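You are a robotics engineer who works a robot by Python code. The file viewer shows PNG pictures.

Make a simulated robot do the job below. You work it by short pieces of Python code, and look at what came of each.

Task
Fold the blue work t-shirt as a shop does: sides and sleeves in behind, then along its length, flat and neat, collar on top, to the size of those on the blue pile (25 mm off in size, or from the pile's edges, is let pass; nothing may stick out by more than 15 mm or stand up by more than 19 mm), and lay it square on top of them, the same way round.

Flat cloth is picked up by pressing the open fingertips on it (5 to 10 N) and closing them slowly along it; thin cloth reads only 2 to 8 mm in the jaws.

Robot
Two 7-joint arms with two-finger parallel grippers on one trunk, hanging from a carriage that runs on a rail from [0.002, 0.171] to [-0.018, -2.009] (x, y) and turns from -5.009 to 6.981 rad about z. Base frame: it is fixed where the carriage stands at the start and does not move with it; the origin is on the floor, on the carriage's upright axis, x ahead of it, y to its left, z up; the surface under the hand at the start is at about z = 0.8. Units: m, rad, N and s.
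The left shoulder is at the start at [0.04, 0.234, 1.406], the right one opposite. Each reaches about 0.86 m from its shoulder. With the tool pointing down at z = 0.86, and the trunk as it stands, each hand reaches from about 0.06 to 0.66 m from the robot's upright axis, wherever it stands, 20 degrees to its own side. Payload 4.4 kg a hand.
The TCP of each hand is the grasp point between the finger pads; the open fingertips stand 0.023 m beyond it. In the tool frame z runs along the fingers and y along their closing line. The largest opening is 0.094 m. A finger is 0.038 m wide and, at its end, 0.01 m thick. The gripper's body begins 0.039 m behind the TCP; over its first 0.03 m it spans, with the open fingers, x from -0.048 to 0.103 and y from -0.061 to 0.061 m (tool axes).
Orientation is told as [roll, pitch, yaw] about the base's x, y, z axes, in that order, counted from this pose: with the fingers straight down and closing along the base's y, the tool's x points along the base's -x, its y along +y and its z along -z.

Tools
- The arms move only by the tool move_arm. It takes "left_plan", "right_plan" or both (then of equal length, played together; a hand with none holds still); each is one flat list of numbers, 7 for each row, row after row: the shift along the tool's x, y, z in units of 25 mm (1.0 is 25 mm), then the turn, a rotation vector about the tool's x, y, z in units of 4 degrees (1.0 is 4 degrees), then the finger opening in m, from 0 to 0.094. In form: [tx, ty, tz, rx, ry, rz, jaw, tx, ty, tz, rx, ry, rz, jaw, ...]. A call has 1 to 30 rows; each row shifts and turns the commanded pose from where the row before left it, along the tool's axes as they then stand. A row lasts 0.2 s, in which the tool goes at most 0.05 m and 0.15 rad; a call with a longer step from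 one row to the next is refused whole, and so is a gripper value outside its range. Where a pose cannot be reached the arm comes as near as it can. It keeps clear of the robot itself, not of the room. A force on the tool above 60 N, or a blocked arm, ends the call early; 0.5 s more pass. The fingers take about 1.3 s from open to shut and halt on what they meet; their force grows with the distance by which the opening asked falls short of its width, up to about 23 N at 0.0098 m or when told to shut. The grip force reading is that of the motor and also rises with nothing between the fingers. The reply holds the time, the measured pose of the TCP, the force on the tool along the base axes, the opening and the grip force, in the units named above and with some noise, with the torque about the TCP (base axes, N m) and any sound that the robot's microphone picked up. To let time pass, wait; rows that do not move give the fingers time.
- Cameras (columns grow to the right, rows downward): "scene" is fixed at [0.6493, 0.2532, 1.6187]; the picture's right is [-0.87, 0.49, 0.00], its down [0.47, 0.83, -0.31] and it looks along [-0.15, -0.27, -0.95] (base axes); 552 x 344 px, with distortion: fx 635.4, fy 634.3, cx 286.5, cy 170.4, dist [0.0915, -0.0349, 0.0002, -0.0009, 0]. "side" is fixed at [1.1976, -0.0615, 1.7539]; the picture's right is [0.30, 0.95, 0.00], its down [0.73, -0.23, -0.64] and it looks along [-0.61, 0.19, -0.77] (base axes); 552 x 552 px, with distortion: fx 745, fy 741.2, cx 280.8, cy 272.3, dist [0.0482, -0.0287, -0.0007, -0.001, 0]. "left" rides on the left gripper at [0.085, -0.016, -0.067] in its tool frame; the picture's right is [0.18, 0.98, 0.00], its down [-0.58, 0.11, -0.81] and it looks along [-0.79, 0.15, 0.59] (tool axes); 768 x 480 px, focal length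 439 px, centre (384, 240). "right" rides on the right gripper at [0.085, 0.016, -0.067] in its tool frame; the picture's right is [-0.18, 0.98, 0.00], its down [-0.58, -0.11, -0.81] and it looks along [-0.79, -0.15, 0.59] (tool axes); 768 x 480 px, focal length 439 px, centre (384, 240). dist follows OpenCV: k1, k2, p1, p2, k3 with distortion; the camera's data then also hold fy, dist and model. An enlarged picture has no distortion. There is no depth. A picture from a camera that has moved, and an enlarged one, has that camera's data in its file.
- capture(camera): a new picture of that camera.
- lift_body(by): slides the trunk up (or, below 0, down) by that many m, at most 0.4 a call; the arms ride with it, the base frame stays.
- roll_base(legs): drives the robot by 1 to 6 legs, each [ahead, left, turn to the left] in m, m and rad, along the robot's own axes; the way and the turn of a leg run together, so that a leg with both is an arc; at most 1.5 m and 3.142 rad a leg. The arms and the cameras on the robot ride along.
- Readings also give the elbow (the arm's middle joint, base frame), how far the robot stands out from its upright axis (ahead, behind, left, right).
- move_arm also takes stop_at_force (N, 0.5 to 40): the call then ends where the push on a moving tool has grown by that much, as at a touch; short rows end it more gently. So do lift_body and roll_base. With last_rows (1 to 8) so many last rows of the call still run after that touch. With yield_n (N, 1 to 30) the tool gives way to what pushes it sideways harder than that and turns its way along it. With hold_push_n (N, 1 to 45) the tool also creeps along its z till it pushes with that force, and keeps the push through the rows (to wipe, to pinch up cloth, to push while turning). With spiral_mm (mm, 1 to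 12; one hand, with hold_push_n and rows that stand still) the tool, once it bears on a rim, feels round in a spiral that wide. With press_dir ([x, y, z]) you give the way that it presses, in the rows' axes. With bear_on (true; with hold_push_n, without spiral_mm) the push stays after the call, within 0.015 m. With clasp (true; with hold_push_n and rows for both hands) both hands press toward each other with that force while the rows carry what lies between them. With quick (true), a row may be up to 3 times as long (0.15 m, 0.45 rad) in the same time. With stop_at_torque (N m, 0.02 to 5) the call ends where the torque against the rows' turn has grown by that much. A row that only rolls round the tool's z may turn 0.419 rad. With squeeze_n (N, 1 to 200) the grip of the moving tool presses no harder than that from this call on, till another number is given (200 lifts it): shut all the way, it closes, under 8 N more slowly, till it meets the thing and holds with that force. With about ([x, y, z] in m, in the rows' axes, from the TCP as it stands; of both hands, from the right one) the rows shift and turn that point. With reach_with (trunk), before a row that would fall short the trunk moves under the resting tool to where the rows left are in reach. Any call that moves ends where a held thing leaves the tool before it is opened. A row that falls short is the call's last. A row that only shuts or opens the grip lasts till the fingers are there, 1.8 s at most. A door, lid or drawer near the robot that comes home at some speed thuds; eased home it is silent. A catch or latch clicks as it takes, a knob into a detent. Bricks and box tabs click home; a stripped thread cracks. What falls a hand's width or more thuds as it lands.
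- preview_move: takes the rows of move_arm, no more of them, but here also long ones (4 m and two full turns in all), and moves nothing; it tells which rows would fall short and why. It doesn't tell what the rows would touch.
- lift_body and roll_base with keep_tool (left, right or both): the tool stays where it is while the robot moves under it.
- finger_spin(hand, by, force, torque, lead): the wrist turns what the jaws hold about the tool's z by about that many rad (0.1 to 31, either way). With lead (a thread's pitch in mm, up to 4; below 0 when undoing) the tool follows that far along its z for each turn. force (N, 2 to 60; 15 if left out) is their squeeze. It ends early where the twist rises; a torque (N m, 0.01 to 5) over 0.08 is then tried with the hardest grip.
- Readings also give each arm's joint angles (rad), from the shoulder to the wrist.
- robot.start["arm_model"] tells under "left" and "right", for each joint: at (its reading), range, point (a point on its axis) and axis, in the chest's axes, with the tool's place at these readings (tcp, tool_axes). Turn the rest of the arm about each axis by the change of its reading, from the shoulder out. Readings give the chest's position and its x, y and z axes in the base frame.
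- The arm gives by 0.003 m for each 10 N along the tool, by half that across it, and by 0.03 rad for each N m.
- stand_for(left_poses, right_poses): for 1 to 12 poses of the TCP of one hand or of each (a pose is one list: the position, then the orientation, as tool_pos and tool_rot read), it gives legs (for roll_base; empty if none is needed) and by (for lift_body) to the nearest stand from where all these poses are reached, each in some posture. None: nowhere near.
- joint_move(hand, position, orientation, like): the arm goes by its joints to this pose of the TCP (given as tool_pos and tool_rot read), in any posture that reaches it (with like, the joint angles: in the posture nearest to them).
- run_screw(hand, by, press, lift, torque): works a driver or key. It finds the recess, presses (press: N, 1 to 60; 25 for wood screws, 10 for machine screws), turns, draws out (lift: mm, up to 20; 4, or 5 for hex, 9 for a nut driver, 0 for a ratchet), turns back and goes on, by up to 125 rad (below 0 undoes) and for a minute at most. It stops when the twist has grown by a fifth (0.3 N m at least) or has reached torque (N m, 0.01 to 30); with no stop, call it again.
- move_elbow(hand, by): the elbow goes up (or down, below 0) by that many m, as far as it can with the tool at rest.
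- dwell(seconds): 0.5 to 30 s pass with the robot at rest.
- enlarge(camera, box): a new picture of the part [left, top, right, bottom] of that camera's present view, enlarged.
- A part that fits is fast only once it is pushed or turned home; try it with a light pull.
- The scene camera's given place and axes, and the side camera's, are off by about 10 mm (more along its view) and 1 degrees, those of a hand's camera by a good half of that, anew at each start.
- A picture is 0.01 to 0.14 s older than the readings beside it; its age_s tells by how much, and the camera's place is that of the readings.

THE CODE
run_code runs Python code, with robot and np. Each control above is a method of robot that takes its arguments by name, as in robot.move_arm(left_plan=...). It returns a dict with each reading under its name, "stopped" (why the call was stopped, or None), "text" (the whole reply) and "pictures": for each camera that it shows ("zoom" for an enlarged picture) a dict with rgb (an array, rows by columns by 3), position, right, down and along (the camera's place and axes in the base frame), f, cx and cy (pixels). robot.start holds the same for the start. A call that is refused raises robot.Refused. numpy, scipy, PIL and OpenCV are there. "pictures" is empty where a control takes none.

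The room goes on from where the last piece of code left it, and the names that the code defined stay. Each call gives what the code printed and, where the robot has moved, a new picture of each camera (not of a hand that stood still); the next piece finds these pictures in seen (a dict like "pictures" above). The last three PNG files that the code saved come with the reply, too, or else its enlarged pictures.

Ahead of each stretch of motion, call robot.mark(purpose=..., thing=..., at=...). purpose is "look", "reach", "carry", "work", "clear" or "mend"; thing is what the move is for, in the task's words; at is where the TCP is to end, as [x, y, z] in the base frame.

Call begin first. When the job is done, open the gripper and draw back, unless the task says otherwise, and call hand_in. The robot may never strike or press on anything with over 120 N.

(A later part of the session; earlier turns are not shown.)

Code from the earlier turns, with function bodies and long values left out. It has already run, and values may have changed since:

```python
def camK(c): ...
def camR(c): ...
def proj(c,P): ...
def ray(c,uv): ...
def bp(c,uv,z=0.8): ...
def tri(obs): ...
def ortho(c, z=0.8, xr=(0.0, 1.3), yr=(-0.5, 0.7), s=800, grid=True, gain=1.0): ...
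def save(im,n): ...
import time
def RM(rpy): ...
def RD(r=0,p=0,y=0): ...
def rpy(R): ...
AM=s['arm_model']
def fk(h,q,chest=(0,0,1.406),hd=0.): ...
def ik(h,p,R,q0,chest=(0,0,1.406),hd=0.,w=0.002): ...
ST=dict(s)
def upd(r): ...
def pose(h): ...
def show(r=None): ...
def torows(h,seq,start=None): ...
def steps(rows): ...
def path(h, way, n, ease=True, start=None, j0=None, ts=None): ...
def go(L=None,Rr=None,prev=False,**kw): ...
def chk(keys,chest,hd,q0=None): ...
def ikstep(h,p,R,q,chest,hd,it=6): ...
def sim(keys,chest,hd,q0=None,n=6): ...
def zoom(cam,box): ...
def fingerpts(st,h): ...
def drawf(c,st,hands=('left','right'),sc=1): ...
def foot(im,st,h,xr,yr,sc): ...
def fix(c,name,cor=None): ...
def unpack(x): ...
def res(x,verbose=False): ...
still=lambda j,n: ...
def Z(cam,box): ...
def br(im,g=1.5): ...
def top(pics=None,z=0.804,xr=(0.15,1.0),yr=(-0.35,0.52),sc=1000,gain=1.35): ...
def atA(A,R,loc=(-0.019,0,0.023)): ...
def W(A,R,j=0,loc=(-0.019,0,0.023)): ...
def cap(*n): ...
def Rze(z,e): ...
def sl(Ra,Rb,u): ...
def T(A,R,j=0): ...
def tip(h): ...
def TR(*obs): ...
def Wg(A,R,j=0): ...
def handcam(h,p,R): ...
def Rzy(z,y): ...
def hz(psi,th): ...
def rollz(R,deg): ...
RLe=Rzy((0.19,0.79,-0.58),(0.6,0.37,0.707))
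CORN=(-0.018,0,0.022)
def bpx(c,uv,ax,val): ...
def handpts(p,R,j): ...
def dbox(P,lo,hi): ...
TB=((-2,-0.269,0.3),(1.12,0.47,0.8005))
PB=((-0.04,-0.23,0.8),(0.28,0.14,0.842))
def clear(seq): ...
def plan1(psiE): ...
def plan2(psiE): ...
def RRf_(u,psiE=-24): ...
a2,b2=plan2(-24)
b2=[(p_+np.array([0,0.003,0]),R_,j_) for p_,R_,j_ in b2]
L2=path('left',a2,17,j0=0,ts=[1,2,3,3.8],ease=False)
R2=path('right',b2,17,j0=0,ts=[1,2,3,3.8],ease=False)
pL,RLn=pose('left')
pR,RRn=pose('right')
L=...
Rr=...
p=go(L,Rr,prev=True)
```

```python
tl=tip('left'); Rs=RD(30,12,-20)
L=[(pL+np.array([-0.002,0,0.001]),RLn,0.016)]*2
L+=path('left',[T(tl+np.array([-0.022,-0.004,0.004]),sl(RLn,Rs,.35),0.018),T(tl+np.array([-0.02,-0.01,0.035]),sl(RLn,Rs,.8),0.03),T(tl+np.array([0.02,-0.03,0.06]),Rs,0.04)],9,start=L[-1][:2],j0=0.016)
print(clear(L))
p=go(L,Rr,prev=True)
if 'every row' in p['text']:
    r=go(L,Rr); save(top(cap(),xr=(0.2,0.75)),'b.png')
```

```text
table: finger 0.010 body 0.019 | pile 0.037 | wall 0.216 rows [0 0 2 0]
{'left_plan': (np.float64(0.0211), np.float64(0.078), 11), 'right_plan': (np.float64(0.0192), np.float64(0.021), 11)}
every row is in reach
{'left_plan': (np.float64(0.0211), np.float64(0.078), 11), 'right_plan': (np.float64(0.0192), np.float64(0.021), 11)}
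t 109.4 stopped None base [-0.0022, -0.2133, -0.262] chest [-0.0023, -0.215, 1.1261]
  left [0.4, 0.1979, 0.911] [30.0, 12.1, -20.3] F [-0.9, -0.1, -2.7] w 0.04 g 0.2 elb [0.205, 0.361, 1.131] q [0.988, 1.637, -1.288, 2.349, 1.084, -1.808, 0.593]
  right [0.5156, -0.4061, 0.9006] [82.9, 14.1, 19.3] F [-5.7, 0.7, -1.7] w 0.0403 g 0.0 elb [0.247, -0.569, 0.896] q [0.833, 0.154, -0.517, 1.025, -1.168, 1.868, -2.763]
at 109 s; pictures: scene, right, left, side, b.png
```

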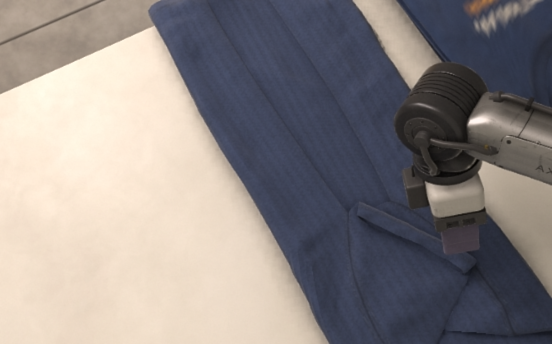

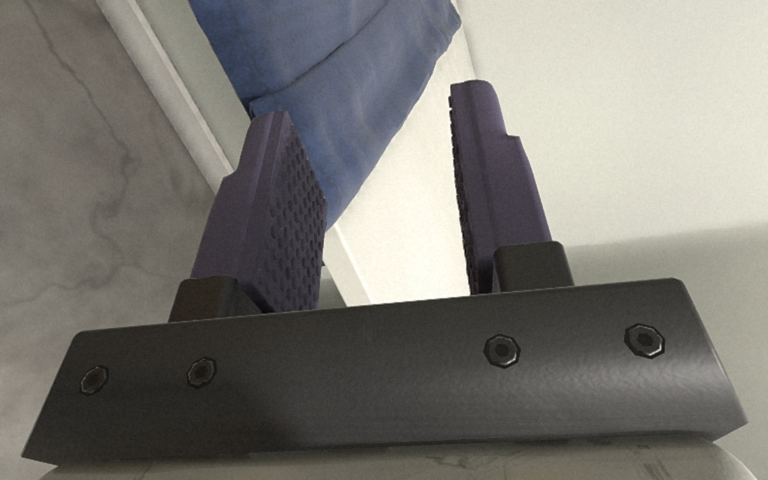

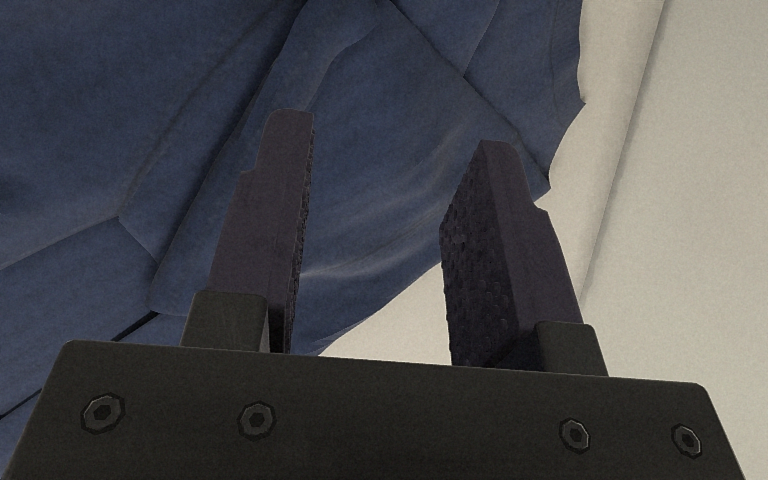

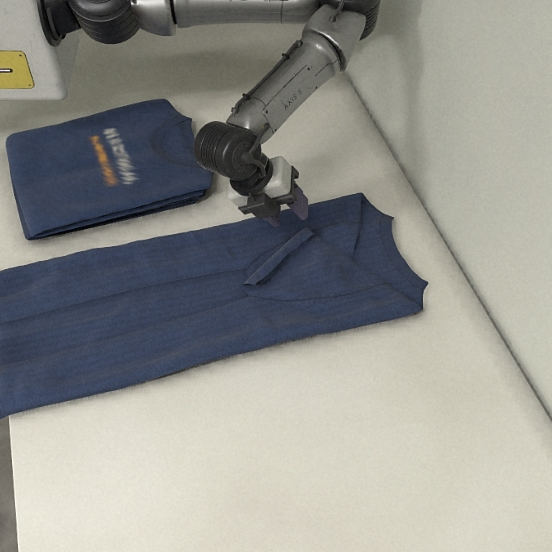

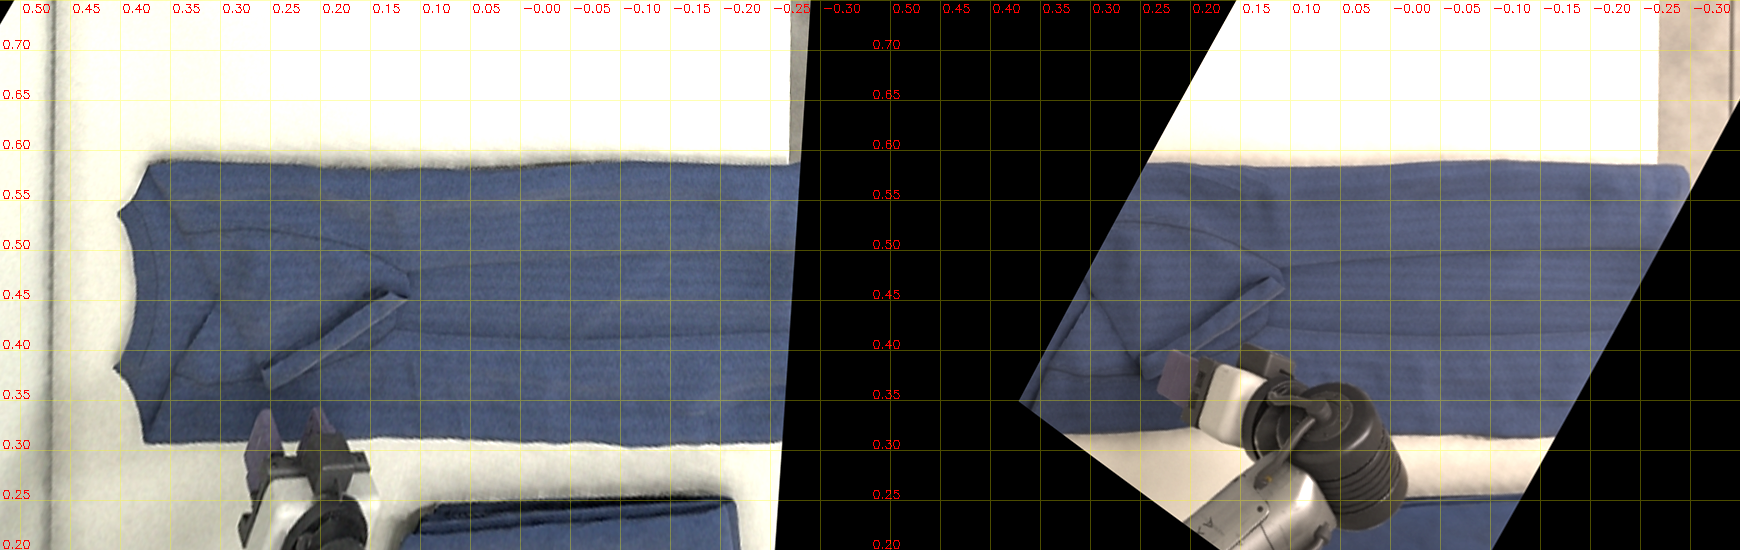

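```python
a=Z('side',[230,205,345,320]);c=Z('scene',[335,185,505,292])
save(br(a['rgb'],1.8),'a.png'); save(br(c['rgb'],1.8),'c.png')
save(np.hstack([ortho(a,0.815,(0.32,0.54),(0.08,0.32),3200,gain=1.8),ortho(c,0.815,(0.32,0.54),(0.08,0.32),3200,gain=1.8)]),'d.png')
```

```text
at 109 s; pictures: a.png, c.png, d.png
```

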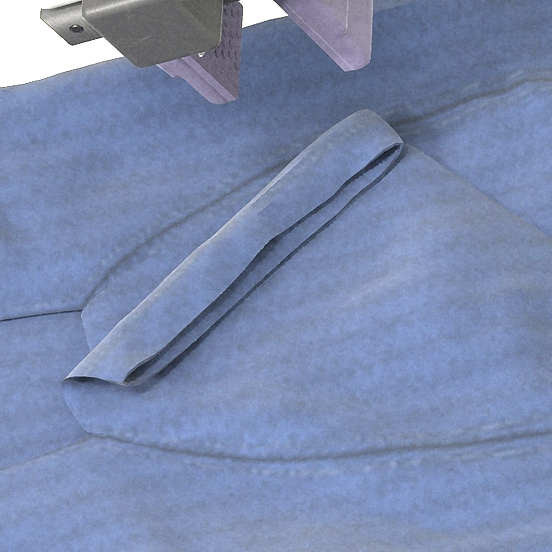

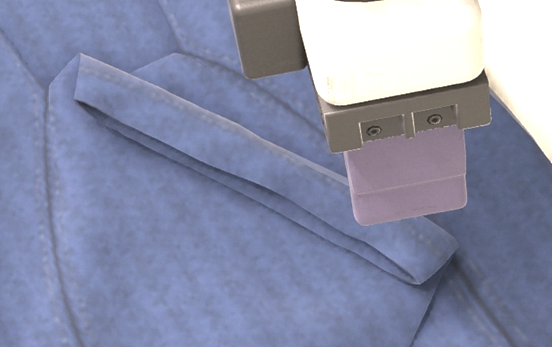

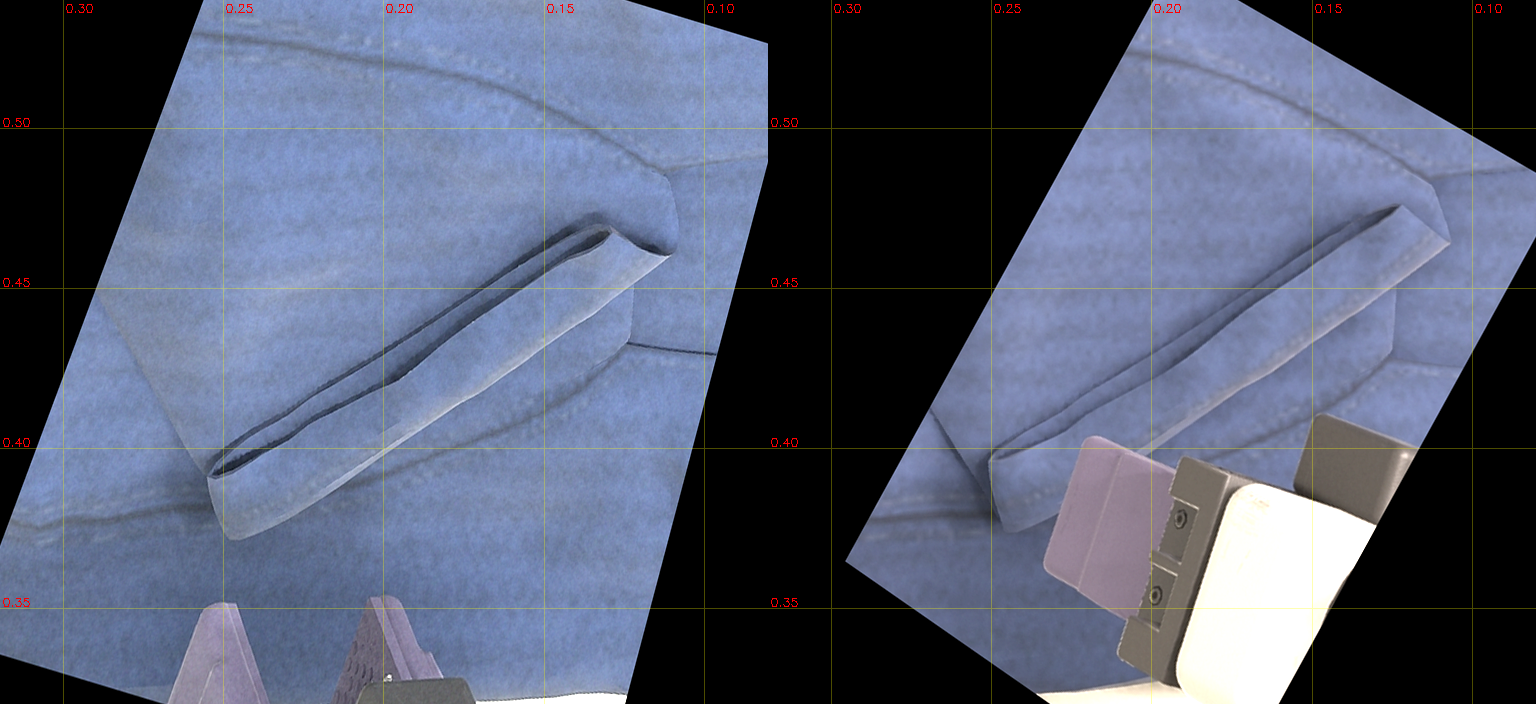

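```python
Rw=RD(0,0,33)
L=path('left',[T((0.452,0.204,0.85),sl(pose('left')[1],Rw,.85),0.07),T((0.461,0.206,0.8185),Rw,0.075)],10,ts=[2,2.8])
L+=path('left',[T((0.38,0.152,0.8165),Rw,0.075)],7,start=L[-1][:2],j0=0.075)
L+=path('left',[T((0.365,0.13,0.84),RD(8,0,25),0.07),T((0.38,0.08,0.89),RD(25,0,10),0.06)],6,start=L[-1][:2],j0=0.075)
print(clear(L))
p=go(L,None,prev=True)
if 'every row' in p['text']:
    robot.mark(purpose='work',thing='far cuff of the blue work t-shirt: brush it flat',at=[0.38,0.152,0.84])
    r=go(L); save(top(cap(),xr=(0.2,0.75)),'b.png')
```

```text
table: finger 0.016 body 0.078 | pile 0.048 | wall 0.204 rows [16 16 16  9]
{'left_plan': (np.float64(0.0226), np.float64(0.167), 23)}
every row is in reach
{'left_plan': (np.float64(0.0226), np.float64(0.167), 23)}
Traceback (most recent call last):
  File "code56", line 10, in <module>
    r=go(L); save(top(cap(),xr=(0.2,0.75)),'b.png')
  File "code5", line 67, in go
    r=upd(robot.move_arm(**a,**kw)); show(r); return r
          ~~~~~~~~~~~~~~^^^^^^^^^^
Refused: row 4 steps farther than a row can; nothing moved
at 109 s; pictures: scene, side
```

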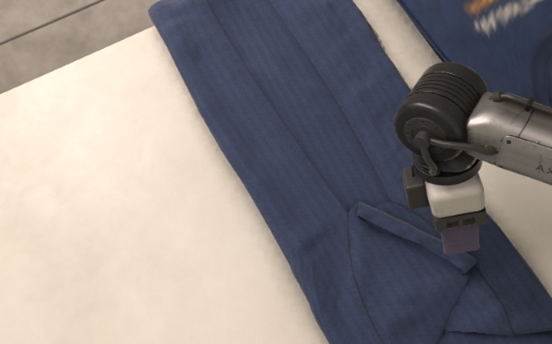

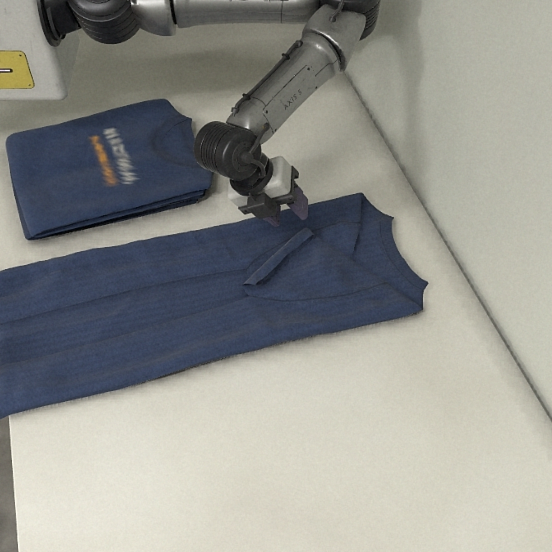

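```python
L=path('left',[T((0.452,0.204,0.85),sl(pose('left')[1],Rw,.85),0.07),T((0.461,0.206,0.8185),Rw,0.075)],12,ts=[2,2.8])
L+=path('left',[T((0.38,0.152,0.8165),Rw,0.075)],7,start=L[-1][:2],j0=0.075)
L+=path('left',[T((0.368,0.135,0.84),RD(3,0,28),0.07),T((0.39,0.09,0.885),RD(10,0,15),0.06)],6,start=L[-1][:2],j0=0.075)
print(clear(L))
r=go(L); save(top(cap(),xr=(0.2,0.75)),'b.png')
```

```text
table: finger 0.016 body 0.078 | pile 0.048 | wall 0.204 rows [18 18 18 11]
{'left_plan': (np.float64(0.0196), np.float64(0.139), 25)}
t 114.8 stopped None base [-0.0022, -0.2133, -0.262] chest [-0.0023, -0.2153, 1.1261]
  left [0.3917, 0.0861, 0.9069] [9.9, 0.0, 15.2] F [-0.3, -2.3, 0.3] w 0.0603 g 0.2 elb [0.245, 0.345, 1.105] q [0.983, 1.501, -1.183, 2.409, 1.375, -1.639, 1.44]
  right [0.5157, -0.4063, 0.9004] [83.0, 14.0, 19.3] F [-5.7, 0.2, -2.1] w 0.0403 g 0.1 elb [0.247, -0.569, 0.895] q [0.833, 0.154, -0.517, 1.023, -1.168, 1.868, -2.765]
at 115 s; pictures: scene, left, side, b.png
```

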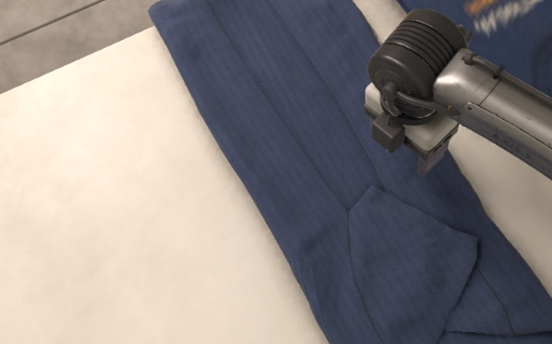

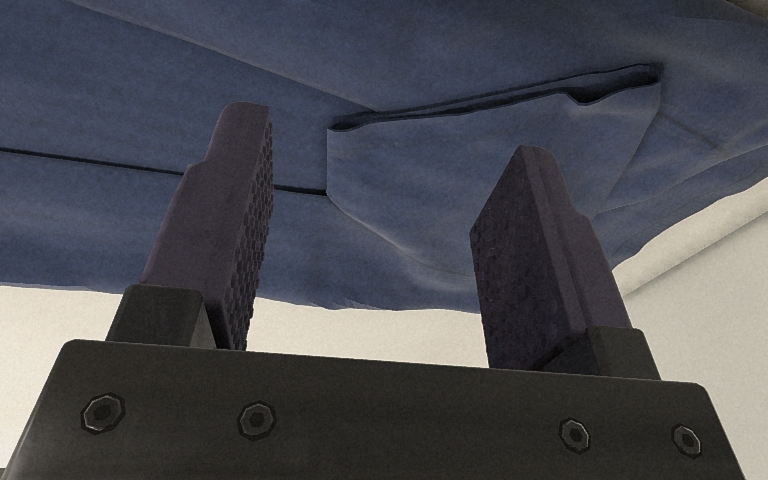

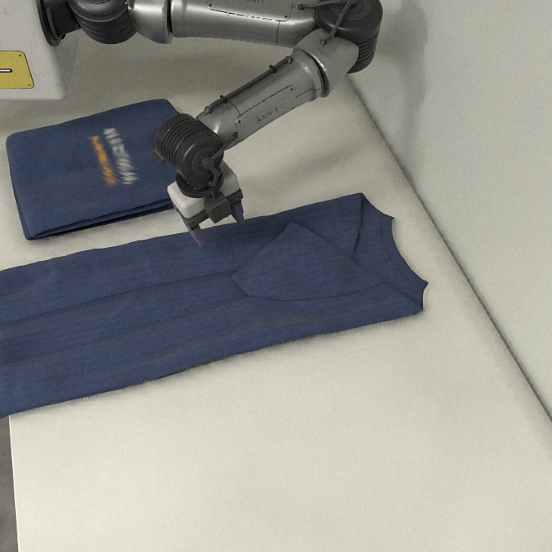

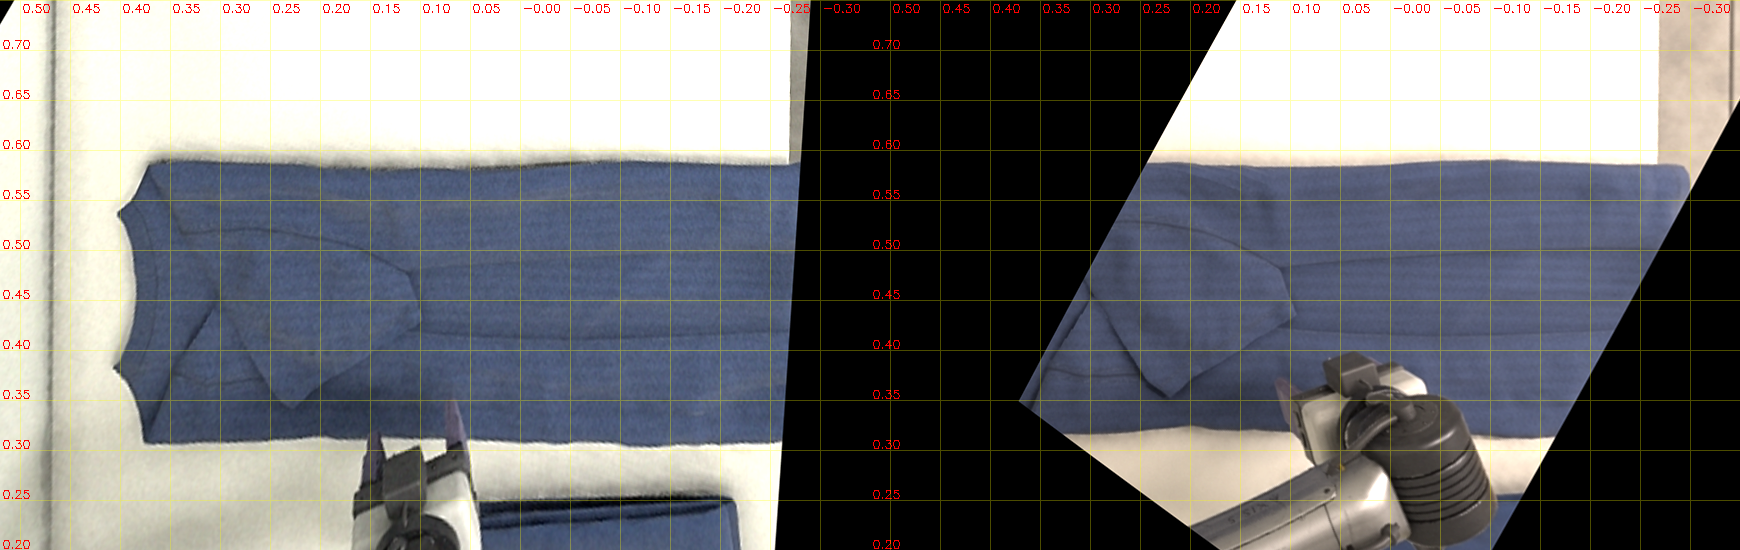

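```python
def RH(th,psi=0,cam=-1): # tool toward +y, pitched down by th; camera on the -x (cam=-1) or +x side
    return Rze(hz(psi,th),(cam*np.cos(np.radians(psi)),-cam*np.sin(np.radians(psi)),0))
XL,XR=0.352,0.548
def k3a(x): return [T((x,-0.31,0.86),RH(20)),T((x,-0.30,0.803),RH(3)),T((x,-0.272,0.803),RH(3)),T((x,-0.14,0.96),RH(15)),T((x,0.03,1.11),RH(30))]
def k3b(x): return [T((x,0.03,1.11),RH(30)),T((x,0.2,0.965),RH(60)),T((x,0.353,0.825),RH(90)),T((x,0.39,0.825),RH(90))]
for y0,hd,zc in((-0.62,60,1.2),(-0.56,55,1.2)):
    print(y0,hd,zc)
    q=sim({'left':k3a(XL),'right':k3a(XR)},(-0.005,y0,zc),np.radians(hd),n=8)
    for yy in np.linspace(y0,-0.08,10):
        for h,x in(('left',XL),('right',XR)):
            k=k3b(x)[0]; q[h],e_,er_,pts=ikstep(h,k[0],k[1],q[h],(-0.003,yy,zc),np.radians(hd))
    print(' moved'); sim({'left':k3b(XL),'right':k3b(XR)},(-0.001,-0.08,zc),np.radians(hd),q0=q,n=6)
```

```text
-0.62 60 1.2
  l [ 0.352 -0.332  0.868] [70.  0.  0.] err 0.007 0.05 max 0.007 q [ 1.19 -0.4  -2.06  1.28  0.44 -2.01  0.73] elb [ 0.11 -0.29  1.06] ymax -0.10
  l [ 0.352 -0.323  0.804] [87.  0.  0.] err 0.001 0.00 max 0.011 q [ 0.6  -0.4  -1.59  0.85 -0.79 -1.89  0.31] elb [ 0.06 -0.39  0.92] ymax -0.30
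  l [ 0.352 -0.295  0.804] [87.  0.  0.] err 0.000 0.00 max 0.000 q [ 0.62 -0.38 -1.56  0.84 -0.78 -1.85  0.31] elb [ 0.05 -0.38  0.93] ymax -0.38
  l [ 0.352 -0.162  0.966] [75.  0.  0.] err 0.000 0.00 max 0.000 q [ 0.9  -0.15 -1.27  1.32 -0.53 -1.85 -0.09] elb [ 0.03 -0.26  0.98] ymax -0.26
  l [0.352 0.01  1.122] [60.  0.  0.] err 0.000 0.00 max 0.000 q [ 1.24 -0.12 -0.9   1.05 -0.15 -1.65 -0.4 ] elb [ 0.05 -0.19  1.1 ] ymax -0.19
  r [ 0.548 -0.332  0.868] [70.  0.  0.] err 0.000 0.00 max 0.000 q [-0.    0.59 -0.02  1.81 -1.94  0.65 -2.21] elb [ 0.41 -0.78  0.89] ymax -0.52
  r [ 0.548 -0.323  0.804] [87.  0.  0.] err 0.002 0.02 max 0.002 q [ 0.04  0.17  0.31  1.53 -1.56  0.84 -3.  ] elb [ 0.3  -0.7   0.83] ymax -0.70
  r [ 0.548 -0.295  0.804] [87.  0.  0.] err 0.002 0.02 max 0.002 q [ 0.09  0.17  0.25  1.48 -1.57  0.79 -3.  ] elb [ 0.31 -0.68  0.84] ymax -0.68
  r [ 0.548 -0.162  0.966] [75.  0.  0.] err 0.000 0.00 max 0.000 q [ 0.47  0.21  0.03  1.57 -2.25  0.91 -2.21] elb [ 0.38 -0.57  0.89] ymax -0.57
  r [0.548 0.01  1.122] [60.  0.  0.] err 0.000 0.00 max 0.000 q [ 1.17  0.06 -0.15  0.88 -2.53  1.08 -2.02] elb [ 0.41 -0.4   1.08] ymax -0.40
 moved
  l [0.352 0.01  1.122] [60.  0.  0.] err 0.106 0.48 max 0.106 q [ 0.43 -0.4  -1.46  1.94 -1.06 -2.01 -0.52] elb [0.04 0.11 0.9 ] ymax 0.11
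  l [0.352 0.188 0.985] [30.  0.  0.] err 0.025 0.20 max 0.087 q [ 0.51 -0.4  -0.97  1.66 -0.4  -2.01 -0.28] elb [0.05 0.14 0.92] ymax 0.14
  l [0.352 0.353 0.848] [0. 0. 0.] err 0.000 0.00 max 0.018 q [ 0.69 -0.37 -0.45  1.07  0.03 -1.84 -0.46] elb [0.06 0.21 0.95] ymax 0.21
  l [0.352 0.39  0.848] [0. 0. 0.] err 0.000 0.00 max 0.000 q [ 0.78 -0.35 -0.41  0.95  0.06 -1.78 -0.5 ] elb [0.07 0.23 0.97] ymax 0.23
  r [0.548 0.01  1.122] [60.  0.  0.] err 0.000 0.00 max 0.000 q [ 0.19  0.54  0.84  2.36 -1.74  1.87 -1.81] elb [ 0.45 -0.2   0.9 ] ymax -0.20
  r [0.548 0.188 0.985] [30.  0.  0.] err 0.000 0.00 max 0.000 q [ 0.39  0.54  0.04  2.01 -2.31  1.83 -1.76] elb [ 0.46 -0.13  0.91] ymax -0.13
  r [0.548 0.353 0.848] [0. 0. 0.] err 0.000 0.00 max 0.000 q [ 0.84  0.27 -0.45  1.04 -2.63  1.76 -1.86] elb [0.44 0.05 0.98] ymax 0.05
  r [0.548 0.39  0.848] [0. 0. 0.] err 0.000 0.00 max 0.000 q [ 0.95  0.19 -0.48  0.8  -2.65  1.66 -1.9 ] elb [0.43 0.09 1.01] ymax 0.09
-0.56 55 1.2
  l [ 0.352 -0.332  0.868] [70.  0.  0.] err 0.019 0.15 max 0.019 q [ 1.26 -0.4  -2.11  1.4   0.64 -2.01  0.91] elb [ 0.15 -0.23  1.08] ymax -0.02
  l [ 0.352 -0.323  0.804] [87.  0.  0.] err 0.002 0.01 max 0.029 q [ 0.52 -0.4  -1.56  0.91 -0.87 -2.01  0.27] elb [ 0.06 -0.36  0.91] ymax -0.24
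  l [ 0.352 -0.295  0.804] [87.  0.  0.] err 0.000 0.00 max 0.001 q [ 0.56 -0.37 -1.54  0.91 -0.85 -1.98  0.28] elb [ 0.06 -0.34  0.91] ymax -0.34
  l [ 0.352 -0.162  0.966] [75.  0.  0.] err 0.000 0.00 max 0.000 q [ 0.81 -0.13 -1.24  1.46 -0.65 -2.   -0.15] elb [ 0.05 -0.22  0.95] ymax -0.22
  l [0.352 0.01  1.122] [60.  0.  0.] err 0.000 0.00 max 0.000 q [ 1.12 -0.06 -0.84  1.34 -0.28 -1.87 -0.45] elb [ 0.06 -0.14  1.06] ymax -0.14
  r [ 0.548 -0.332  0.868] [70.  0.  0.] err 0.000 0.00 max 0.000 q [-0.05  0.6  -0.    1.85 -1.84  0.69 -2.3 ] elb [ 0.39 -0.77  0.89] ymax -0.50
  r [ 0.548 -0.323  0.804] [87.  0.  0.] err 0.002 0.03 max 0.002 q [ 0.    0.14  0.34  1.58 -1.57  0.95 -3.  ] elb [ 0.28 -0.67  0.83] ymax -0.67
  r [ 0.548 -0.295  0.804] [87.  0.  0.] err 0.002 0.03 max 0.002 q [ 0.04  0.17  0.26  1.53 -1.56  0.88 -3.  ] elb [ 0.29 -0.66  0.83] ymax -0.66
  r [ 0.548 -0.162  0.966] [75.  0.  0.] err 0.000 0.00 max 0.000 q [ 0.41  0.2   0.02  1.67 -2.21  0.97 -2.22] elb [ 0.37 -0.56  0.88] ymax -0.56
  r [0.548 0.01  1.122] [60.  0.  0.] err 0.000 0.00 max 0.000 q [ 1.07  0.05 -0.18  1.1  -2.51  1.19 -1.97] elb [ 0.42 -0.39  1.05] ymax -0.39
 moved
  l [0.352 0.01  1.122] [60.  0.  0.] err 0.097 0.48 max 0.097 q [ 0.42 -0.4  -1.4   1.93 -1.14 -2.01 -0.56] elb [0.05 0.1  0.9 ] ymax 0.10
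  l [0.352 0.188 0.985] [30.  0.  0.] err 0.025 0.20 max 0.080 q [ 0.43 -0.4  -0.87  1.72 -0.55 -2.01 -0.38] elb [0.06 0.12 0.9 ] ymax 0.12
  l [0.352 0.353 0.848] [0. 0. 0.] err 0.000 0.00 max 0.018 q [ 0.63 -0.36 -0.3   1.19 -0.1  -1.89 -0.53] elb [0.08 0.19 0.94] ymax 0.19
  l [0.352 0.39  0.848] [0. 0. 0.] err 0.000 0.00 max 0.000 q [ 0.71 -0.33 -0.26  1.08 -0.07 -1.85 -0.57] elb [0.08 0.22 0.95] ymax 0.22
  r [0.548 0.01  1.122] [60.  0.  0.] err 0.000 0.00 max 0.000 q [ 0.27  0.52  0.68  2.33 -1.79  1.85 -1.81] elb [ 0.44 -0.21  0.9 ] ymax -0.21
  r [0.548 0.188 0.985] [30.  0.  0.] err 0.000 0.00 max 0.000 q [ 0.48  0.47 -0.07  1.94 -2.34  1.82 -1.79] elb [ 0.46 -0.13  0.92] ymax -0.13
  r [0.548 0.353 0.848] [0. 0. 0.] err 0.000 0.00 max 0.000 q [ 0.92  0.16 -0.52  0.9  -2.64  1.7  -1.89] elb [0.43 0.05 1.  ] ymax 0.05
  r [0.548 0.39  0.848] [0. 0. 0.] err 0.000 0.00 max 0.000 q [ 1.06  0.06 -0.53  0.58 -2.66  1.56 -1.95] elb [0.41 0.09 1.04] ymax 0.09
at 115 s; pictures: none, as the robot has not moved
```

```python
MODEL={h:(np.array(AM[h]['point']),np.array(AM[h]['axis'])/np.linalg.norm(AM[h]['axis'],axis=1)[:,None],np.array(AM[h]['at']),np.array(AM[h]['tcp']),np.array(AM[h]['tool_axes']).T,np.array(AM[h]['range'])) for h in('left','right')}
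def rodr(a,t):
    K=np.array([[0,-a[2],a[1]],[a[2],0,-a[0]],[-a[1],a[0],0]]);return np.eye(3)+np.sin(t)*K+(1-np.cos(t))*K@K
def fkj(h,q):
    Pt,Ax,at,tcp,TA,_=MODEL[h];R=np.eye(3);t=np.zeros(3);pts=np.zeros((7,3));ax=np.zeros((7,3))
    for i in range(7):
        pts[i]=R@Pt[i]+t;ax[i]=R@Ax[i];Ri=rodr(Ax[i],q[i]-at[i]);t=R@(Pt[i]-Ri@Pt[i])+t;R=R@Ri
    p=R@tcp+t
    return p,R@TA,pts,np.r_[np.cross(ax,p-pts).T,0.2*ax.T]
def rlog(R):
    v=np.array([R[2,1]-R[1,2],R[0,2]-R[2,0],R[1,0]-R[0,1]])/2;s_=np.linalg.norm(v);return v if s_<1e-9 else v/s_*np.arctan2(s_,(np.trace(R)-1)/2)
def ik2(h,p,R,q,chest,hd,it=12):
    C=rodr(np.array([0,0,1.]),hd);p=C.T@(np.array(p)-chest);R=C.T@R;lo,hi=MODEL[h][5].T;q=np.clip(q,lo+.01,hi-.01)
    for k in range(it):
        a,B,pts,J=fkj(h,q);e=np.r_[p-a,0.2*rlog(R@B.T)]
        ml=q-lo;mh=hi-q;w=np.clip(np.minimum(ml,mh)/0.25,0.03,1)
        g=0.08*(np.clip(0.5-ml,0,1)**2-np.clip(0.5-mh,0,1)**2)*4*(k<it-3)
        Jw=J*w;Pi=w[:,None]*Jw.T@np.linalg.inv(Jw@Jw.T+2e-5*np.eye(6))
        d=Pi@(e-J@g)+g;q=np.clip(q+d*min(1,0.3/max(np.abs(d).max(),1e-9)),lo+1e-3,hi-1e-3)
    a,B,pts,J=fkj(h,q)
    return q,np.linalg.norm(p-a)+0.2*np.linalg.norm(rlog(R@B.T)),np.minimum(q-lo,hi-q).min(),pts@C.T+chest
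def sim2(keys,chest,hd,q0=None,n=5,v=False):
    out={};sc={};chest=np.array(chest,float);C=rodr(np.array([0,0,1.]),hd)
    for h in keys:
        q=np.array(ST[h+'_joint angles']) if q0 is None else np.array(q0[h]);a,B,_,_=fkj(h,q);p0,Ra=C@a+chest,C@B;E=0;M=9;Y=-9
        for i,k in enumerate(keys[h]):
            p,R=np.array(k[0],float),k[1];rv=rlog(R@Ra.T);an=np.linalg.norm(rv);em=0
            for u in np.arange(1,n+1)/n:
                q,e,m,pts=ik2(h,p0+(p-p0)*u,rodr(rv/max(an,1e-9),an*u)@Ra,q,chest,hd,it=7 if u<1 else 12);em=max(em,e);Y=max(Y,pts[3][1])
            E=max(E,e);M=min(M,m)
            if v: print(' ',h[0],p.round(3),R[:,2].round(2),'err %.3f max %.3f margin %.2f'%(e,em,m),'q',q.round(2),'elb',pts[3].round(2))
            p0,Ra=p,R
        out[h]=q;sc[h]=(round(E,3),round(M,2),round(Y,2))
    return out,sc
def k3(x,psi,dx=0.02):
    Rg=RH(3,psi); rx=lambda d: rodr(np.array([1.,0,0]),-np.radians(d))@Rg
    return [T((x,-0.31,0.86),rx(15)),T((x,-0.272,0.803),Rg),T((x+dx,-0.40,1.02),rx(30)),T((x+dx,-0.21,0.825),rx(55)),T((x+dx,-0.16,0.822),rx(57))]
t=time.time()
for hd in(30,40,50):
    for y0 in(-0.6,-0.66,-0.72):
        for zc in(1.13,1.2):
            print(hd,y0,zc,sim2({'left':k3(XL,10),'right':k3(XR,0)},(-0.005,y0,zc),np.radians(hd))[1])
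print(time.time()-t)
```

```text
30 -0.6 1.13 {'left': (np.float64(0.029), np.float64(0.0), np.float64(-0.01)), 'right': (np.float64(0.0), np.float64(0.07), np.float64(-0.53))}
30 -0.6 1.2 {'left': (np.float64(0.032), np.float64(0.0), np.float64(-0.01)), 'right': (np.float64(0.129), np.float64(0.0), np.float64(-0.48))}
30 -0.66 1.13 {'left': (np.float64(0.021), np.float64(0.0), np.float64(-0.07)), 'right': (np.float64(0.045), np.float64(0.0), np.float64(-0.54))}
30 -0.66 1.2 {'left': (np.float64(0.014), np.float64(0.0), np.float64(-0.07)), 'right': (np.float64(0.149), np.float64(0.0), np.float64(-0.55))}
30 -0.72 1.13 {'left': (np.float64(0.005), np.float64(0.0), np.float64(-0.13)), 'right': (np.float64(0.104), np.float64(0.0), np.float64(-0.6))}
30 -0.72 1.2 {'left': (np.float64(0.0), np.float64(0.0), np.float64(-0.13)), 'right': (np.float64(0.181), np.float64(0.0), np.float64(-0.61))}
40 -0.6 1.13 {'left': (np.float64(0.011), np.float64(0.0), np.float64(-0.03)), 'right': (np.float64(0.0), np.float64(0.16), np.float64(-0.55))}
40 -0.6 1.2 {'left': (np.float64(0.014), np.float64(0.0), np.float64(-0.03)), 'right': (np.float64(0.084), np.float64(0.0), np.float64(-0.55))}
40 -0.66 1.13 {'left': (np.float64(0.0), np.float64(0.0), np.float64(-0.09)), 'right': (np.float64(0.0), np.float64(0.1), np.float64(-0.53))}
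40 -0.66 1.2 {'left': (np.float64(0.0), np.float64(0.0), np.float64(-0.09)), 'right': (np.float64(0.119), np.float64(0.0), np.float64(-0.51))}
40 -0.72 1.13 {'left': (np.float64(0.0), np.float64(0.0), np.float64(-0.14)), 'right': (np.float64(0.063), np.float64(0.0), np.float64(-0.56))}
40 -0.72 1.2 {'left': (np.float64(0.0), np.float64(0.07), np.float64(-0.14)), 'right': (np.float64(0.158), np.float64(0.0), np.float64(-0.57))}
50 -0.6 1.13 {'left': (np.float64(0.027), np.float64(0.0), np.float64(-0.05)), 'right': (np.float64(0.0), np.float64(0.22), np.float64(-0.56))}
50 -0.6 1.2 {'left': (np.float64(0.017), np.float64(0.0), np.float64(-0.05)), 'right': (np.float64(0.057), np.float64(0.0), np.float64(-0.54))}
50 -0.66 1.13 {'left': (np.float64(0.0), np.float64(0.03), np.float64(-0.11)), 'right': (np.float64(0.0), np.float64(0.2), np.float64(-0.56))}
50 -0.66 1.2 {'left': (np.float64(0.0), np.float64(0.06), np.float64(-0.11)), 'right': (np.float64(0.076), np.float64(0.0), np.float64(-0.53))}
50 -0.72 1.13 {'left': (np.float64(0.0), np.float64(0.1), np.float64(-0.16)), 'right': (np.float64(0.009), np.float64(0.01), np.float64(-0.52))}
50 -0.72 1.2 {'left': (np.float64(0.0), np.float64(0.14), np.float64(-0.17)), 'right': (np.float64(0.118), np.float64(0.0), np.float64(-0.53))}
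1.377885103225708
at 115 s; pictures: none, as the robot has not moved
```

```python
sim2({'left':k3(XL,10),'right':k3(XR,0)},(-0.005,-0.68,1.126),np.radians(50),v=True)
def ride(y1,hd1,z1=None,n=12):
    y0_,hd0=ST['chest position'][1],ST['robot x, y, heading'][2];z0_=ST['chest position'][2];z1=z1 or z0_
    for h in('left','right'):
        seq=[];el=[]
        for u in np.linspace(0,1,n):
            p,R,pts=fk(h,ST[h+'_joint angles'],(0,y0_+(y1-y0_)*u,z0_+(z1-z0_)*u),hd0+(hd1-hd0)*u)
            seq.append((p,R,ST[h+'_gripper_width']));el.append(pts[3])
        el=np.array(el)
        print(h,clear(seq),'elbow: table %.3f pile %.3f wall %.3f'%(dbox(el,*TB)-.076,dbox(el,*PB)-.076,.472-el[:,1].max()-.076),'end',seq[-1][0].round(3))
ride(-0.68,np.radians(50))
h1=handcam('right',[0.3597,-0.2002,0.8676],RD(0.5,46,0.2));h2=handcam('right',[0.248,-0.1971,0.9009],RD(-0.1,-8.2,-0.2));h3=handcam('right',[0.4275,-0.3285,0.9022],RD(-57.3,-7.3,-161.3))
print(bp(h3,[(541,71),(768,260)],0.45).round(2),bp(h1,[(0,138),(228,105)],0.45).round(2),bp(h2,[(0,128),(240,90)],0.45).round(2))
```

```text
l [ 0.348 -0.332  0.867] [ 0.17  0.94 -0.31] err 0.000 max 0.000 margin 0.14 q [ 1.66 -0.26 -2.3   1.65  0.86 -1.86  1.06] elb [ 0.16 -0.3   1.14]
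  l [ 0.348 -0.295  0.804] [ 0.17  0.98 -0.05] err 0.000 max 0.000 margin 0.06 q [ 1.46 -0.3  -2.48  1.41  0.63 -1.95  1.02] elb [ 0.16 -0.31  1.06]
  l [ 0.368 -0.419  1.032] [ 0.17  0.83 -0.54] err 0.000 max 0.000 margin 0.13 q [ 2.01 -0.27 -1.93  1.74  1.27 -1.82  0.95] elb [ 0.15 -0.33  1.27]
  l [ 0.368 -0.222  0.844] [ 0.17  0.52 -0.84] err 0.000 max 0.000 margin 0.46 q [ 1.65  0.1  -2.11  1.51  1.08 -1.22  0.69] elb [ 0.07 -0.2   1.14]
  l [ 0.368 -0.171  0.842] [ 0.17  0.49 -0.85] err 0.000 max 0.000 margin 0.47 q [ 1.63  0.16 -2.1   1.4   1.12 -1.14  0.54] elb [ 0.06 -0.19  1.13]
  r [ 0.548 -0.332  0.867] [ 0.    0.95 -0.31] err 0.000 max 0.000 margin 0.76 q [ 0.39  0.4  -0.24  1.69 -2.1   0.82 -2.1 ] elb [ 0.41 -0.77  0.82]
  r [ 0.548 -0.295  0.804] [ 0.    1.   -0.05] err 0.000 max 0.000 margin 0.20 q [ 0.38  0.25 -0.22  1.38 -1.57  0.57 -2.81] elb [ 0.37 -0.73  0.8 ]
  r [ 0.568 -0.419  1.033] [ 0.    0.84 -0.54] err 0.000 max 0.000 margin 0.55 q [ 0.65  0.74 -0.25  1.97 -1.98  1.29 -1.65] elb [ 0.51 -0.81  0.92]
  r [ 0.568 -0.222  0.845] [ 0.    0.53 -0.85] err 0.000 max 0.000 margin 0.58 q [ 0.95  0.28 -0.68  1.09 -2.29  1.25 -1.84] elb [ 0.46 -0.61  0.93]
  r [ 0.568 -0.172  0.842] [ 0.    0.5  -0.87] err 0.000 max 0.000 margin 0.52 q [ 1.09  0.12 -0.71  0.74 -2.29  1.18 -1.94] elb [ 0.44 -0.55  0.97]
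left table: finger 0.077 body 0.136 | pile 0.035 | wall 0.334 rows [6 6 6 0] elbow: table 0.229 pile 0.192 wall 0.050 end [-0.108 -0.196  0.907]
right table: finger 0.064 body 0.049 | pile 0.107 | wall 0.711 rows [10 11 11 11] elbow: table 0.239 pile 0.267 wall 0.965 end [ 0.391 -0.29   0.901]
[[-0.14 -0.09  0.45]
 [-0.11 -0.53  0.45]] [[ 0.23 -0.75  0.45]
 [ 0.23 -0.43  0.45]] [[ 0.58 -0.88  0.45]
 [ 0.58 -0.46  0.45]]
at 115 s; pictures: none, as the robot has not moved
```

```python
h4=handcam('right',[0.3697,-0.1994,0.8661],RD(-0.9,61.9,-0.5)); h5=handcam('right',[0.3862,-0.2209,0.8417],RD(-57,-7.4,-160.7))
for nm,c_,uv in(('h1',h1,[(0,138),(228,105)]),('h2',h2,[(0,128),(240,90)]),('h4',h4,[(0,183),(245,153)]),('h3',h3,[(541,71),(768,260),(510,97)]),('h5',h5,[(640,252),(768,400)])):
    print(nm,c_['position'].round(3))
    for z in(0.6,0.7,0.75,0.78,0.8): print('   ',z,bp(c_,uv,z)[:,:2].round(3).tolist())
```

```text
h1 [ 0.351 -0.184  0.976]
    0.6 [[0.263, -0.589], [0.268, -0.359]]
    0.7 [[0.287, -0.481], [0.29, -0.312]]
    0.75 [[0.298, -0.427], [0.301, -0.289]]
    0.78 [[0.305, -0.395], [0.308, -0.275]]
    0.8 [[0.31, -0.374], [0.312, -0.266]]
h2 [ 0.155 -0.18   0.958]
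    0.6 [[0.452, -0.671], [0.456, -0.38]]
    0.7 [[0.369, -0.533], [0.372, -0.324]]
    0.75 [[0.327, -0.465], [0.33, -0.296]]
    0.78 [[0.303, -0.424], [0.305, -0.279]]
    0.8 [[0.286, -0.396], [0.288, -0.268]]
h4 [ 0.391 -0.182  0.972]
    0.6 [[0.235, -0.639], [0.24, -0.366]]
    0.7 [[0.277, -0.516], [0.281, -0.317]]
    0.75 [[0.298, -0.455], [0.301, -0.292]]
    0.78 [[0.31, -0.418], [0.313, -0.277]]
    0.8 [[0.319, -0.394], [0.321, -0.267]]
h3 [ 0.531 -0.365  0.915]
    0.6 [[0.073, -0.179], [0.095, -0.478], [-0.014, -0.147]]
    0.7 [[0.218, -0.238], [0.233, -0.442], [0.159, -0.216]]
    0.75 [[0.291, -0.267], [0.303, -0.424], [0.245, -0.251]]
    0.78 [[0.335, -0.285], [0.344, -0.413], [0.297, -0.271]]
    0.8 [[0.364, -0.297], [0.372, -0.406], [0.332, -0.285]]
h5 [ 0.49  -0.256  0.855]
    0.6 [[0.01, -0.303], [-0.019, -0.493]]
    0.7 [[0.198, -0.285], [0.181, -0.4]]
    0.75 [[0.292, -0.275], [0.28, -0.353]]
    0.78 [[0.349, -0.27], [0.34, -0.325]]
    0.8 [[0.387, -0.266], [0.38, -0.307]]
at 115 s; pictures: none, as the robot has not moved
```

```python
WB=((-2,-2,0.3),(0.312,-0.269,0.765))
def clear(seq):
    m=np.array([[dbox(F,*TB),dbox(B,*TB),dbox(np.r_[F,B],*PB),0.472-np.r_[F,B][:,1].max(),dbox(np.r_[F,B],*WB)] for F,B in (handpts(*q) for q in seq)])
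    return 'table: finger %.3f body %.3f | pile %.3f | wall %.3f | board %.3f'%tuple(m.min(0))+' rows %s'%m.argmin(0)
XL=0.358
def k3(x,psi,dx=0.02):
    Rg=RH(14,psi); rx=lambda d: rodr(np.array([1.,0,0]),-np.radians(d))@Rg
    return [T((x,-0.31,0.86),rx(10),.06),T((x,-0.272,0.804),Rg,.06),T((x+dx,-0.40,1.02),rx(22)),T((x+dx,-0.21,0.825),rx(44)),T((x+dx,-0.16,0.822),rx(46))]
print(clear(k3(XL,0)[:2]))
for hd,y0,zc in((50,-0.68,1.126),(50,-0.68,1.17),(55,-0.68,1.2)):
    print(hd,y0,zc); sim2({'left':k3(XL,0),'right':k3(XR,0)},(-0.005,y0,zc),np.radians(hd),v=True)
```

```text
table: finger 0.010 body 0.068 | pile 0.067 | wall 0.734 | board 0.020 rows [1 1 1 1 1]
50 -0.68 1.126
  l [ 0.358 -0.331  0.869] [ 0.    0.91 -0.41] err 0.000 max 0.000 margin 0.13 q [ 1.65 -0.27 -2.23  1.52  1.02 -1.86  1.  ] elb [ 0.16 -0.31  1.13]
  l [ 0.358 -0.294  0.81 ] [ 0.    0.97 -0.24] err 0.000 max 0.000 margin 0.12 q [ 1.47 -0.28 -2.35  1.34  0.82 -1.89  0.97] elb [ 0.16 -0.31  1.07]
  l [ 0.378 -0.419  1.034] [ 0.    0.81 -0.59] err 0.000 max 0.000 margin 0.09 q [ 1.99 -0.31 -1.92  1.58  1.41 -1.87  0.89] elb [ 0.16 -0.34  1.26]
  l [ 0.378 -0.222  0.845] [ 0.    0.53 -0.85] err 0.000 max 0.000 margin 0.42 q [ 1.62  0.02 -2.09  1.34  1.23 -1.35  0.58] elb [ 0.1  -0.22  1.13]
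  l [ 0.378 -0.172  0.842] [ 0.    0.5  -0.87] err 0.000 max 0.000 margin 0.47 q [ 1.6   0.07 -2.08  1.23  1.25 -1.29  0.44] elb [ 0.08 -0.21  1.12]
  r [ 0.548 -0.331  0.869] [ 0.    0.91 -0.41] err 0.000 max 0.000 margin 0.70 q [ 0.44  0.44 -0.3   1.7  -2.17  0.89 -1.97] elb [ 0.43 -0.76  0.83]
  r [ 0.548 -0.294  0.81 ] [ 0.    0.97 -0.24] err 0.000 max 0.000 margin 0.64 q [ 0.43  0.34 -0.33  1.46 -1.92  0.61 -2.36] elb [ 0.4  -0.74  0.81]
  r [ 0.568 -0.419  1.034] [ 0.    0.81 -0.59] err 0.000 max 0.000 margin 0.56 q [ 0.68  0.71 -0.24  1.96 -2.    1.37 -1.65] elb [ 0.51 -0.8   0.92]
  r [ 0.568 -0.222  0.845] [ 0.    0.53 -0.85] err 0.000 max 0.000 margin 0.56 q [ 0.94  0.27 -0.65  1.09 -2.31  1.26 -1.85] elb [ 0.46 -0.61  0.93]
  r [ 0.568 -0.172  0.842] [ 0.    0.5  -0.87] err 0.000 max 0.000 margin 0.52 q [ 1.09  0.11 -0.68  0.74 -2.31  1.18 -1.95] elb [ 0.44 -0.55  0.97]
50 -0.68 1.17
  l [ 0.358 -0.331  0.869] [ 0.    0.91 -0.41] err 0.000 max 0.000 margin 0.13 q [ 1.52 -0.27 -2.25  1.44  0.93 -1.86  0.99] elb [ 0.16 -0.31  1.13]
  l [ 0.358 -0.294  0.81 ] [ 0.    0.97 -0.24] err 0.000 max 0.000 margin 0.12 q [ 1.33 -0.27 -2.33  1.22  0.68 -1.89  0.93] elb [ 0.15 -0.32  1.06]
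  l [ 0.378 -0.419  1.034] [ 0.    0.81 -0.59] err 0.000 max 0.000 margin 0.08 q [ 1.87 -0.32 -1.94  1.57  1.33 -1.89  0.93] elb [ 0.17 -0.34  1.26]
  l [ 0.378 -0.222  0.845] [ 0.    0.53 -0.85] err 0.000 max 0.000 margin 0.41 q [ 1.52  0.   -2.08  1.28  1.15 -1.33  0.58] elb [ 0.1  -0.23  1.14]
  l [ 0.378 -0.172  0.842] [ 0.    0.5  -0.87] err 0.000 max 0.000 margin 0.45 q [ 1.5   0.05 -2.07  1.16  1.18 -1.26  0.44] elb [ 0.09 -0.22  1.13]
  r [ 0.548 -0.331  0.869] [ 0.    0.91 -0.41] err 0.000 max 0.000 margin 0.73 q [ 0.39  0.41 -0.29  1.62 -2.14  0.83 -2.09] elb [ 0.41 -0.77  0.86]
  r [ 0.548 -0.294  0.81 ] [ 0.    0.97 -0.24] err 0.000 max 0.000 margin 0.43 q [ 0.4   0.3  -0.31  1.34 -1.79  0.58 -2.57] elb [ 0.39 -0.74  0.85]
  r [ 0.568 -0.419  1.034] [ 0.    0.81 -0.59] err 0.000 max 0.000 margin 0.56 q [ 0.58  0.7  -0.24  1.95 -2.03  1.29 -1.7 ] elb [ 0.5  -0.81  0.94]
  r [ 0.568 -0.222  0.845] [ 0.    0.53 -0.85] err 0.000 max 0.000 margin 0.53 q [ 0.9   0.24 -0.64  1.02 -2.33  1.18 -1.91] elb [ 0.45 -0.61  0.96]
  r [ 0.568 -0.172  0.842] [ 0.    0.5  -0.87] err 0.000 max 0.000 margin 0.48 q [ 1.06  0.07 -0.66  0.62 -2.32  1.09 -2.02] elb [ 0.43 -0.55  1.01]
55 -0.68 1.2
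  l [ 0.358 -0.331  0.869] [ 0.    0.91 -0.41] err 0.000 max 0.000 margin 0.10 q [ 1.34 -0.3  -2.14  1.3   0.68 -1.9   0.83] elb [ 0.13 -0.32  1.1 ]
  l [ 0.358 -0.294  0.81 ] [ 0.    0.97 -0.24] err 0.000 max 0.000 margin 0.13 q [ 1.08 -0.27 -2.08  1.03  0.24 -1.88  0.68] elb [ 0.11 -0.34  1.02]
  l [ 0.378 -0.419  1.034] [ 0.    0.81 -0.59] err 0.000 max 0.000 margin 0.00 q [ 1.66 -0.37 -1.84  1.49  1.07 -2.01  0.83] elb [ 0.15 -0.33  1.22]
  l [ 0.378 -0.222  0.845] [ 0.    0.53 -0.85] err 0.000 max 0.000 margin 0.31 q [ 1.36 -0.09 -1.95  1.11  0.99 -1.37  0.46] elb [ 0.08 -0.25  1.11]
  l [ 0.378 -0.172  0.842] [ 0.    0.5  -0.87] err 0.000 max 0.000 margin 0.34 q [ 1.34 -0.06 -1.91  0.98  1.01 -1.29  0.3 ] elb [ 0.08 -0.25  1.11]
  r [ 0.548 -0.331  0.869] [ 0.    0.91 -0.41] err 0.000 max 0.000 margin 0.75 q [ 0.28  0.45 -0.2   1.64 -2.11  0.77 -2.14] elb [ 0.41 -0.77  0.88]
  r [ 0.548 -0.294  0.81 ] [ 0.    0.97 -0.24] err 0.000 max 0.000 margin 0.33 q [ 0.32  0.34 -0.23  1.34 -1.7   0.54 -2.68] elb [ 0.39 -0.73  0.87]
  r [ 0.568 -0.419  1.034] [ 0.    0.81 -0.59] err 0.000 max 0.000 margin 0.51 q [ 0.4   0.8  -0.13  2.   -2.03  1.2  -1.7 ] elb [ 0.5  -0.83  0.97]
  r [ 0.568 -0.222  0.845] [ 0.    0.53 -0.85] err 0.000 max 0.000 margin 0.52 q [ 0.81  0.33 -0.59  1.08 -2.34  1.15 -1.89] elb [ 0.46 -0.61  0.97]
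  r [ 0.568 -0.172  0.842] [ 0.    0.5  -0.87] err 0.000 max 0.000 margin 0.52 q [ 0.96  0.19 -0.61  0.74 -2.34  1.08 -1.98] elb [ 0.44 -0.55  1.01]
at 115 s; pictures: none, as the robot has not moved
```

```python
robot.mark(purpose='reach',thing='hem of the blue work t-shirt',at=[XL,-0.294,0.81])
r=upd(robot.lift_body(by=0.045)); 
r=upd(robot.roll_base(legs=[[-0.012,-0.508,np.radians(65)]])); show(r); print(r['text'][:200])
```

```text
t 123.4 stopped stopped in leg 1: the robot was blocked (the scanner: something stands in an arm's way); the commanded pose is now the measured one base [-0.0037, -0.6331, 0.721] chest [-0.006, -0.6297, 1.1713]
  left [-0.0402, -0.1349, 0.9518] [9.8, 0.0, 71.8] F [2.0, 0.1, -0.3] w 0.0603 g 0.0 elb [-0.337, -0.114, 1.153] q [1.072, 1.504, -1.276, 2.409, 1.375, -1.63, 1.442]
  right [0.4391, -0.303, 0.9455] [83.0, 14.0, 75.8] F [-2.5, -6.5, -2.3] w 0.0403 g 0.0 elb [0.427, -0.616, 0.941] q [0.833, 0.152, -0.515, 1.021, -1.171, 1.869, -2.765]
time_s: 123.4
left_tool_pos: [-0.0402, -0.1349, 0.9518]
left_tool_rot: [0.171, 0.0, 1.253]
left_force: [2.0, 0.1, -0.3]
left_ft_torque: [0.05, 0.33, 0.08]
left_gripper_width: 0.0603
left_finger_force:
at 123 s; pictures: scene, right, left, side
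```

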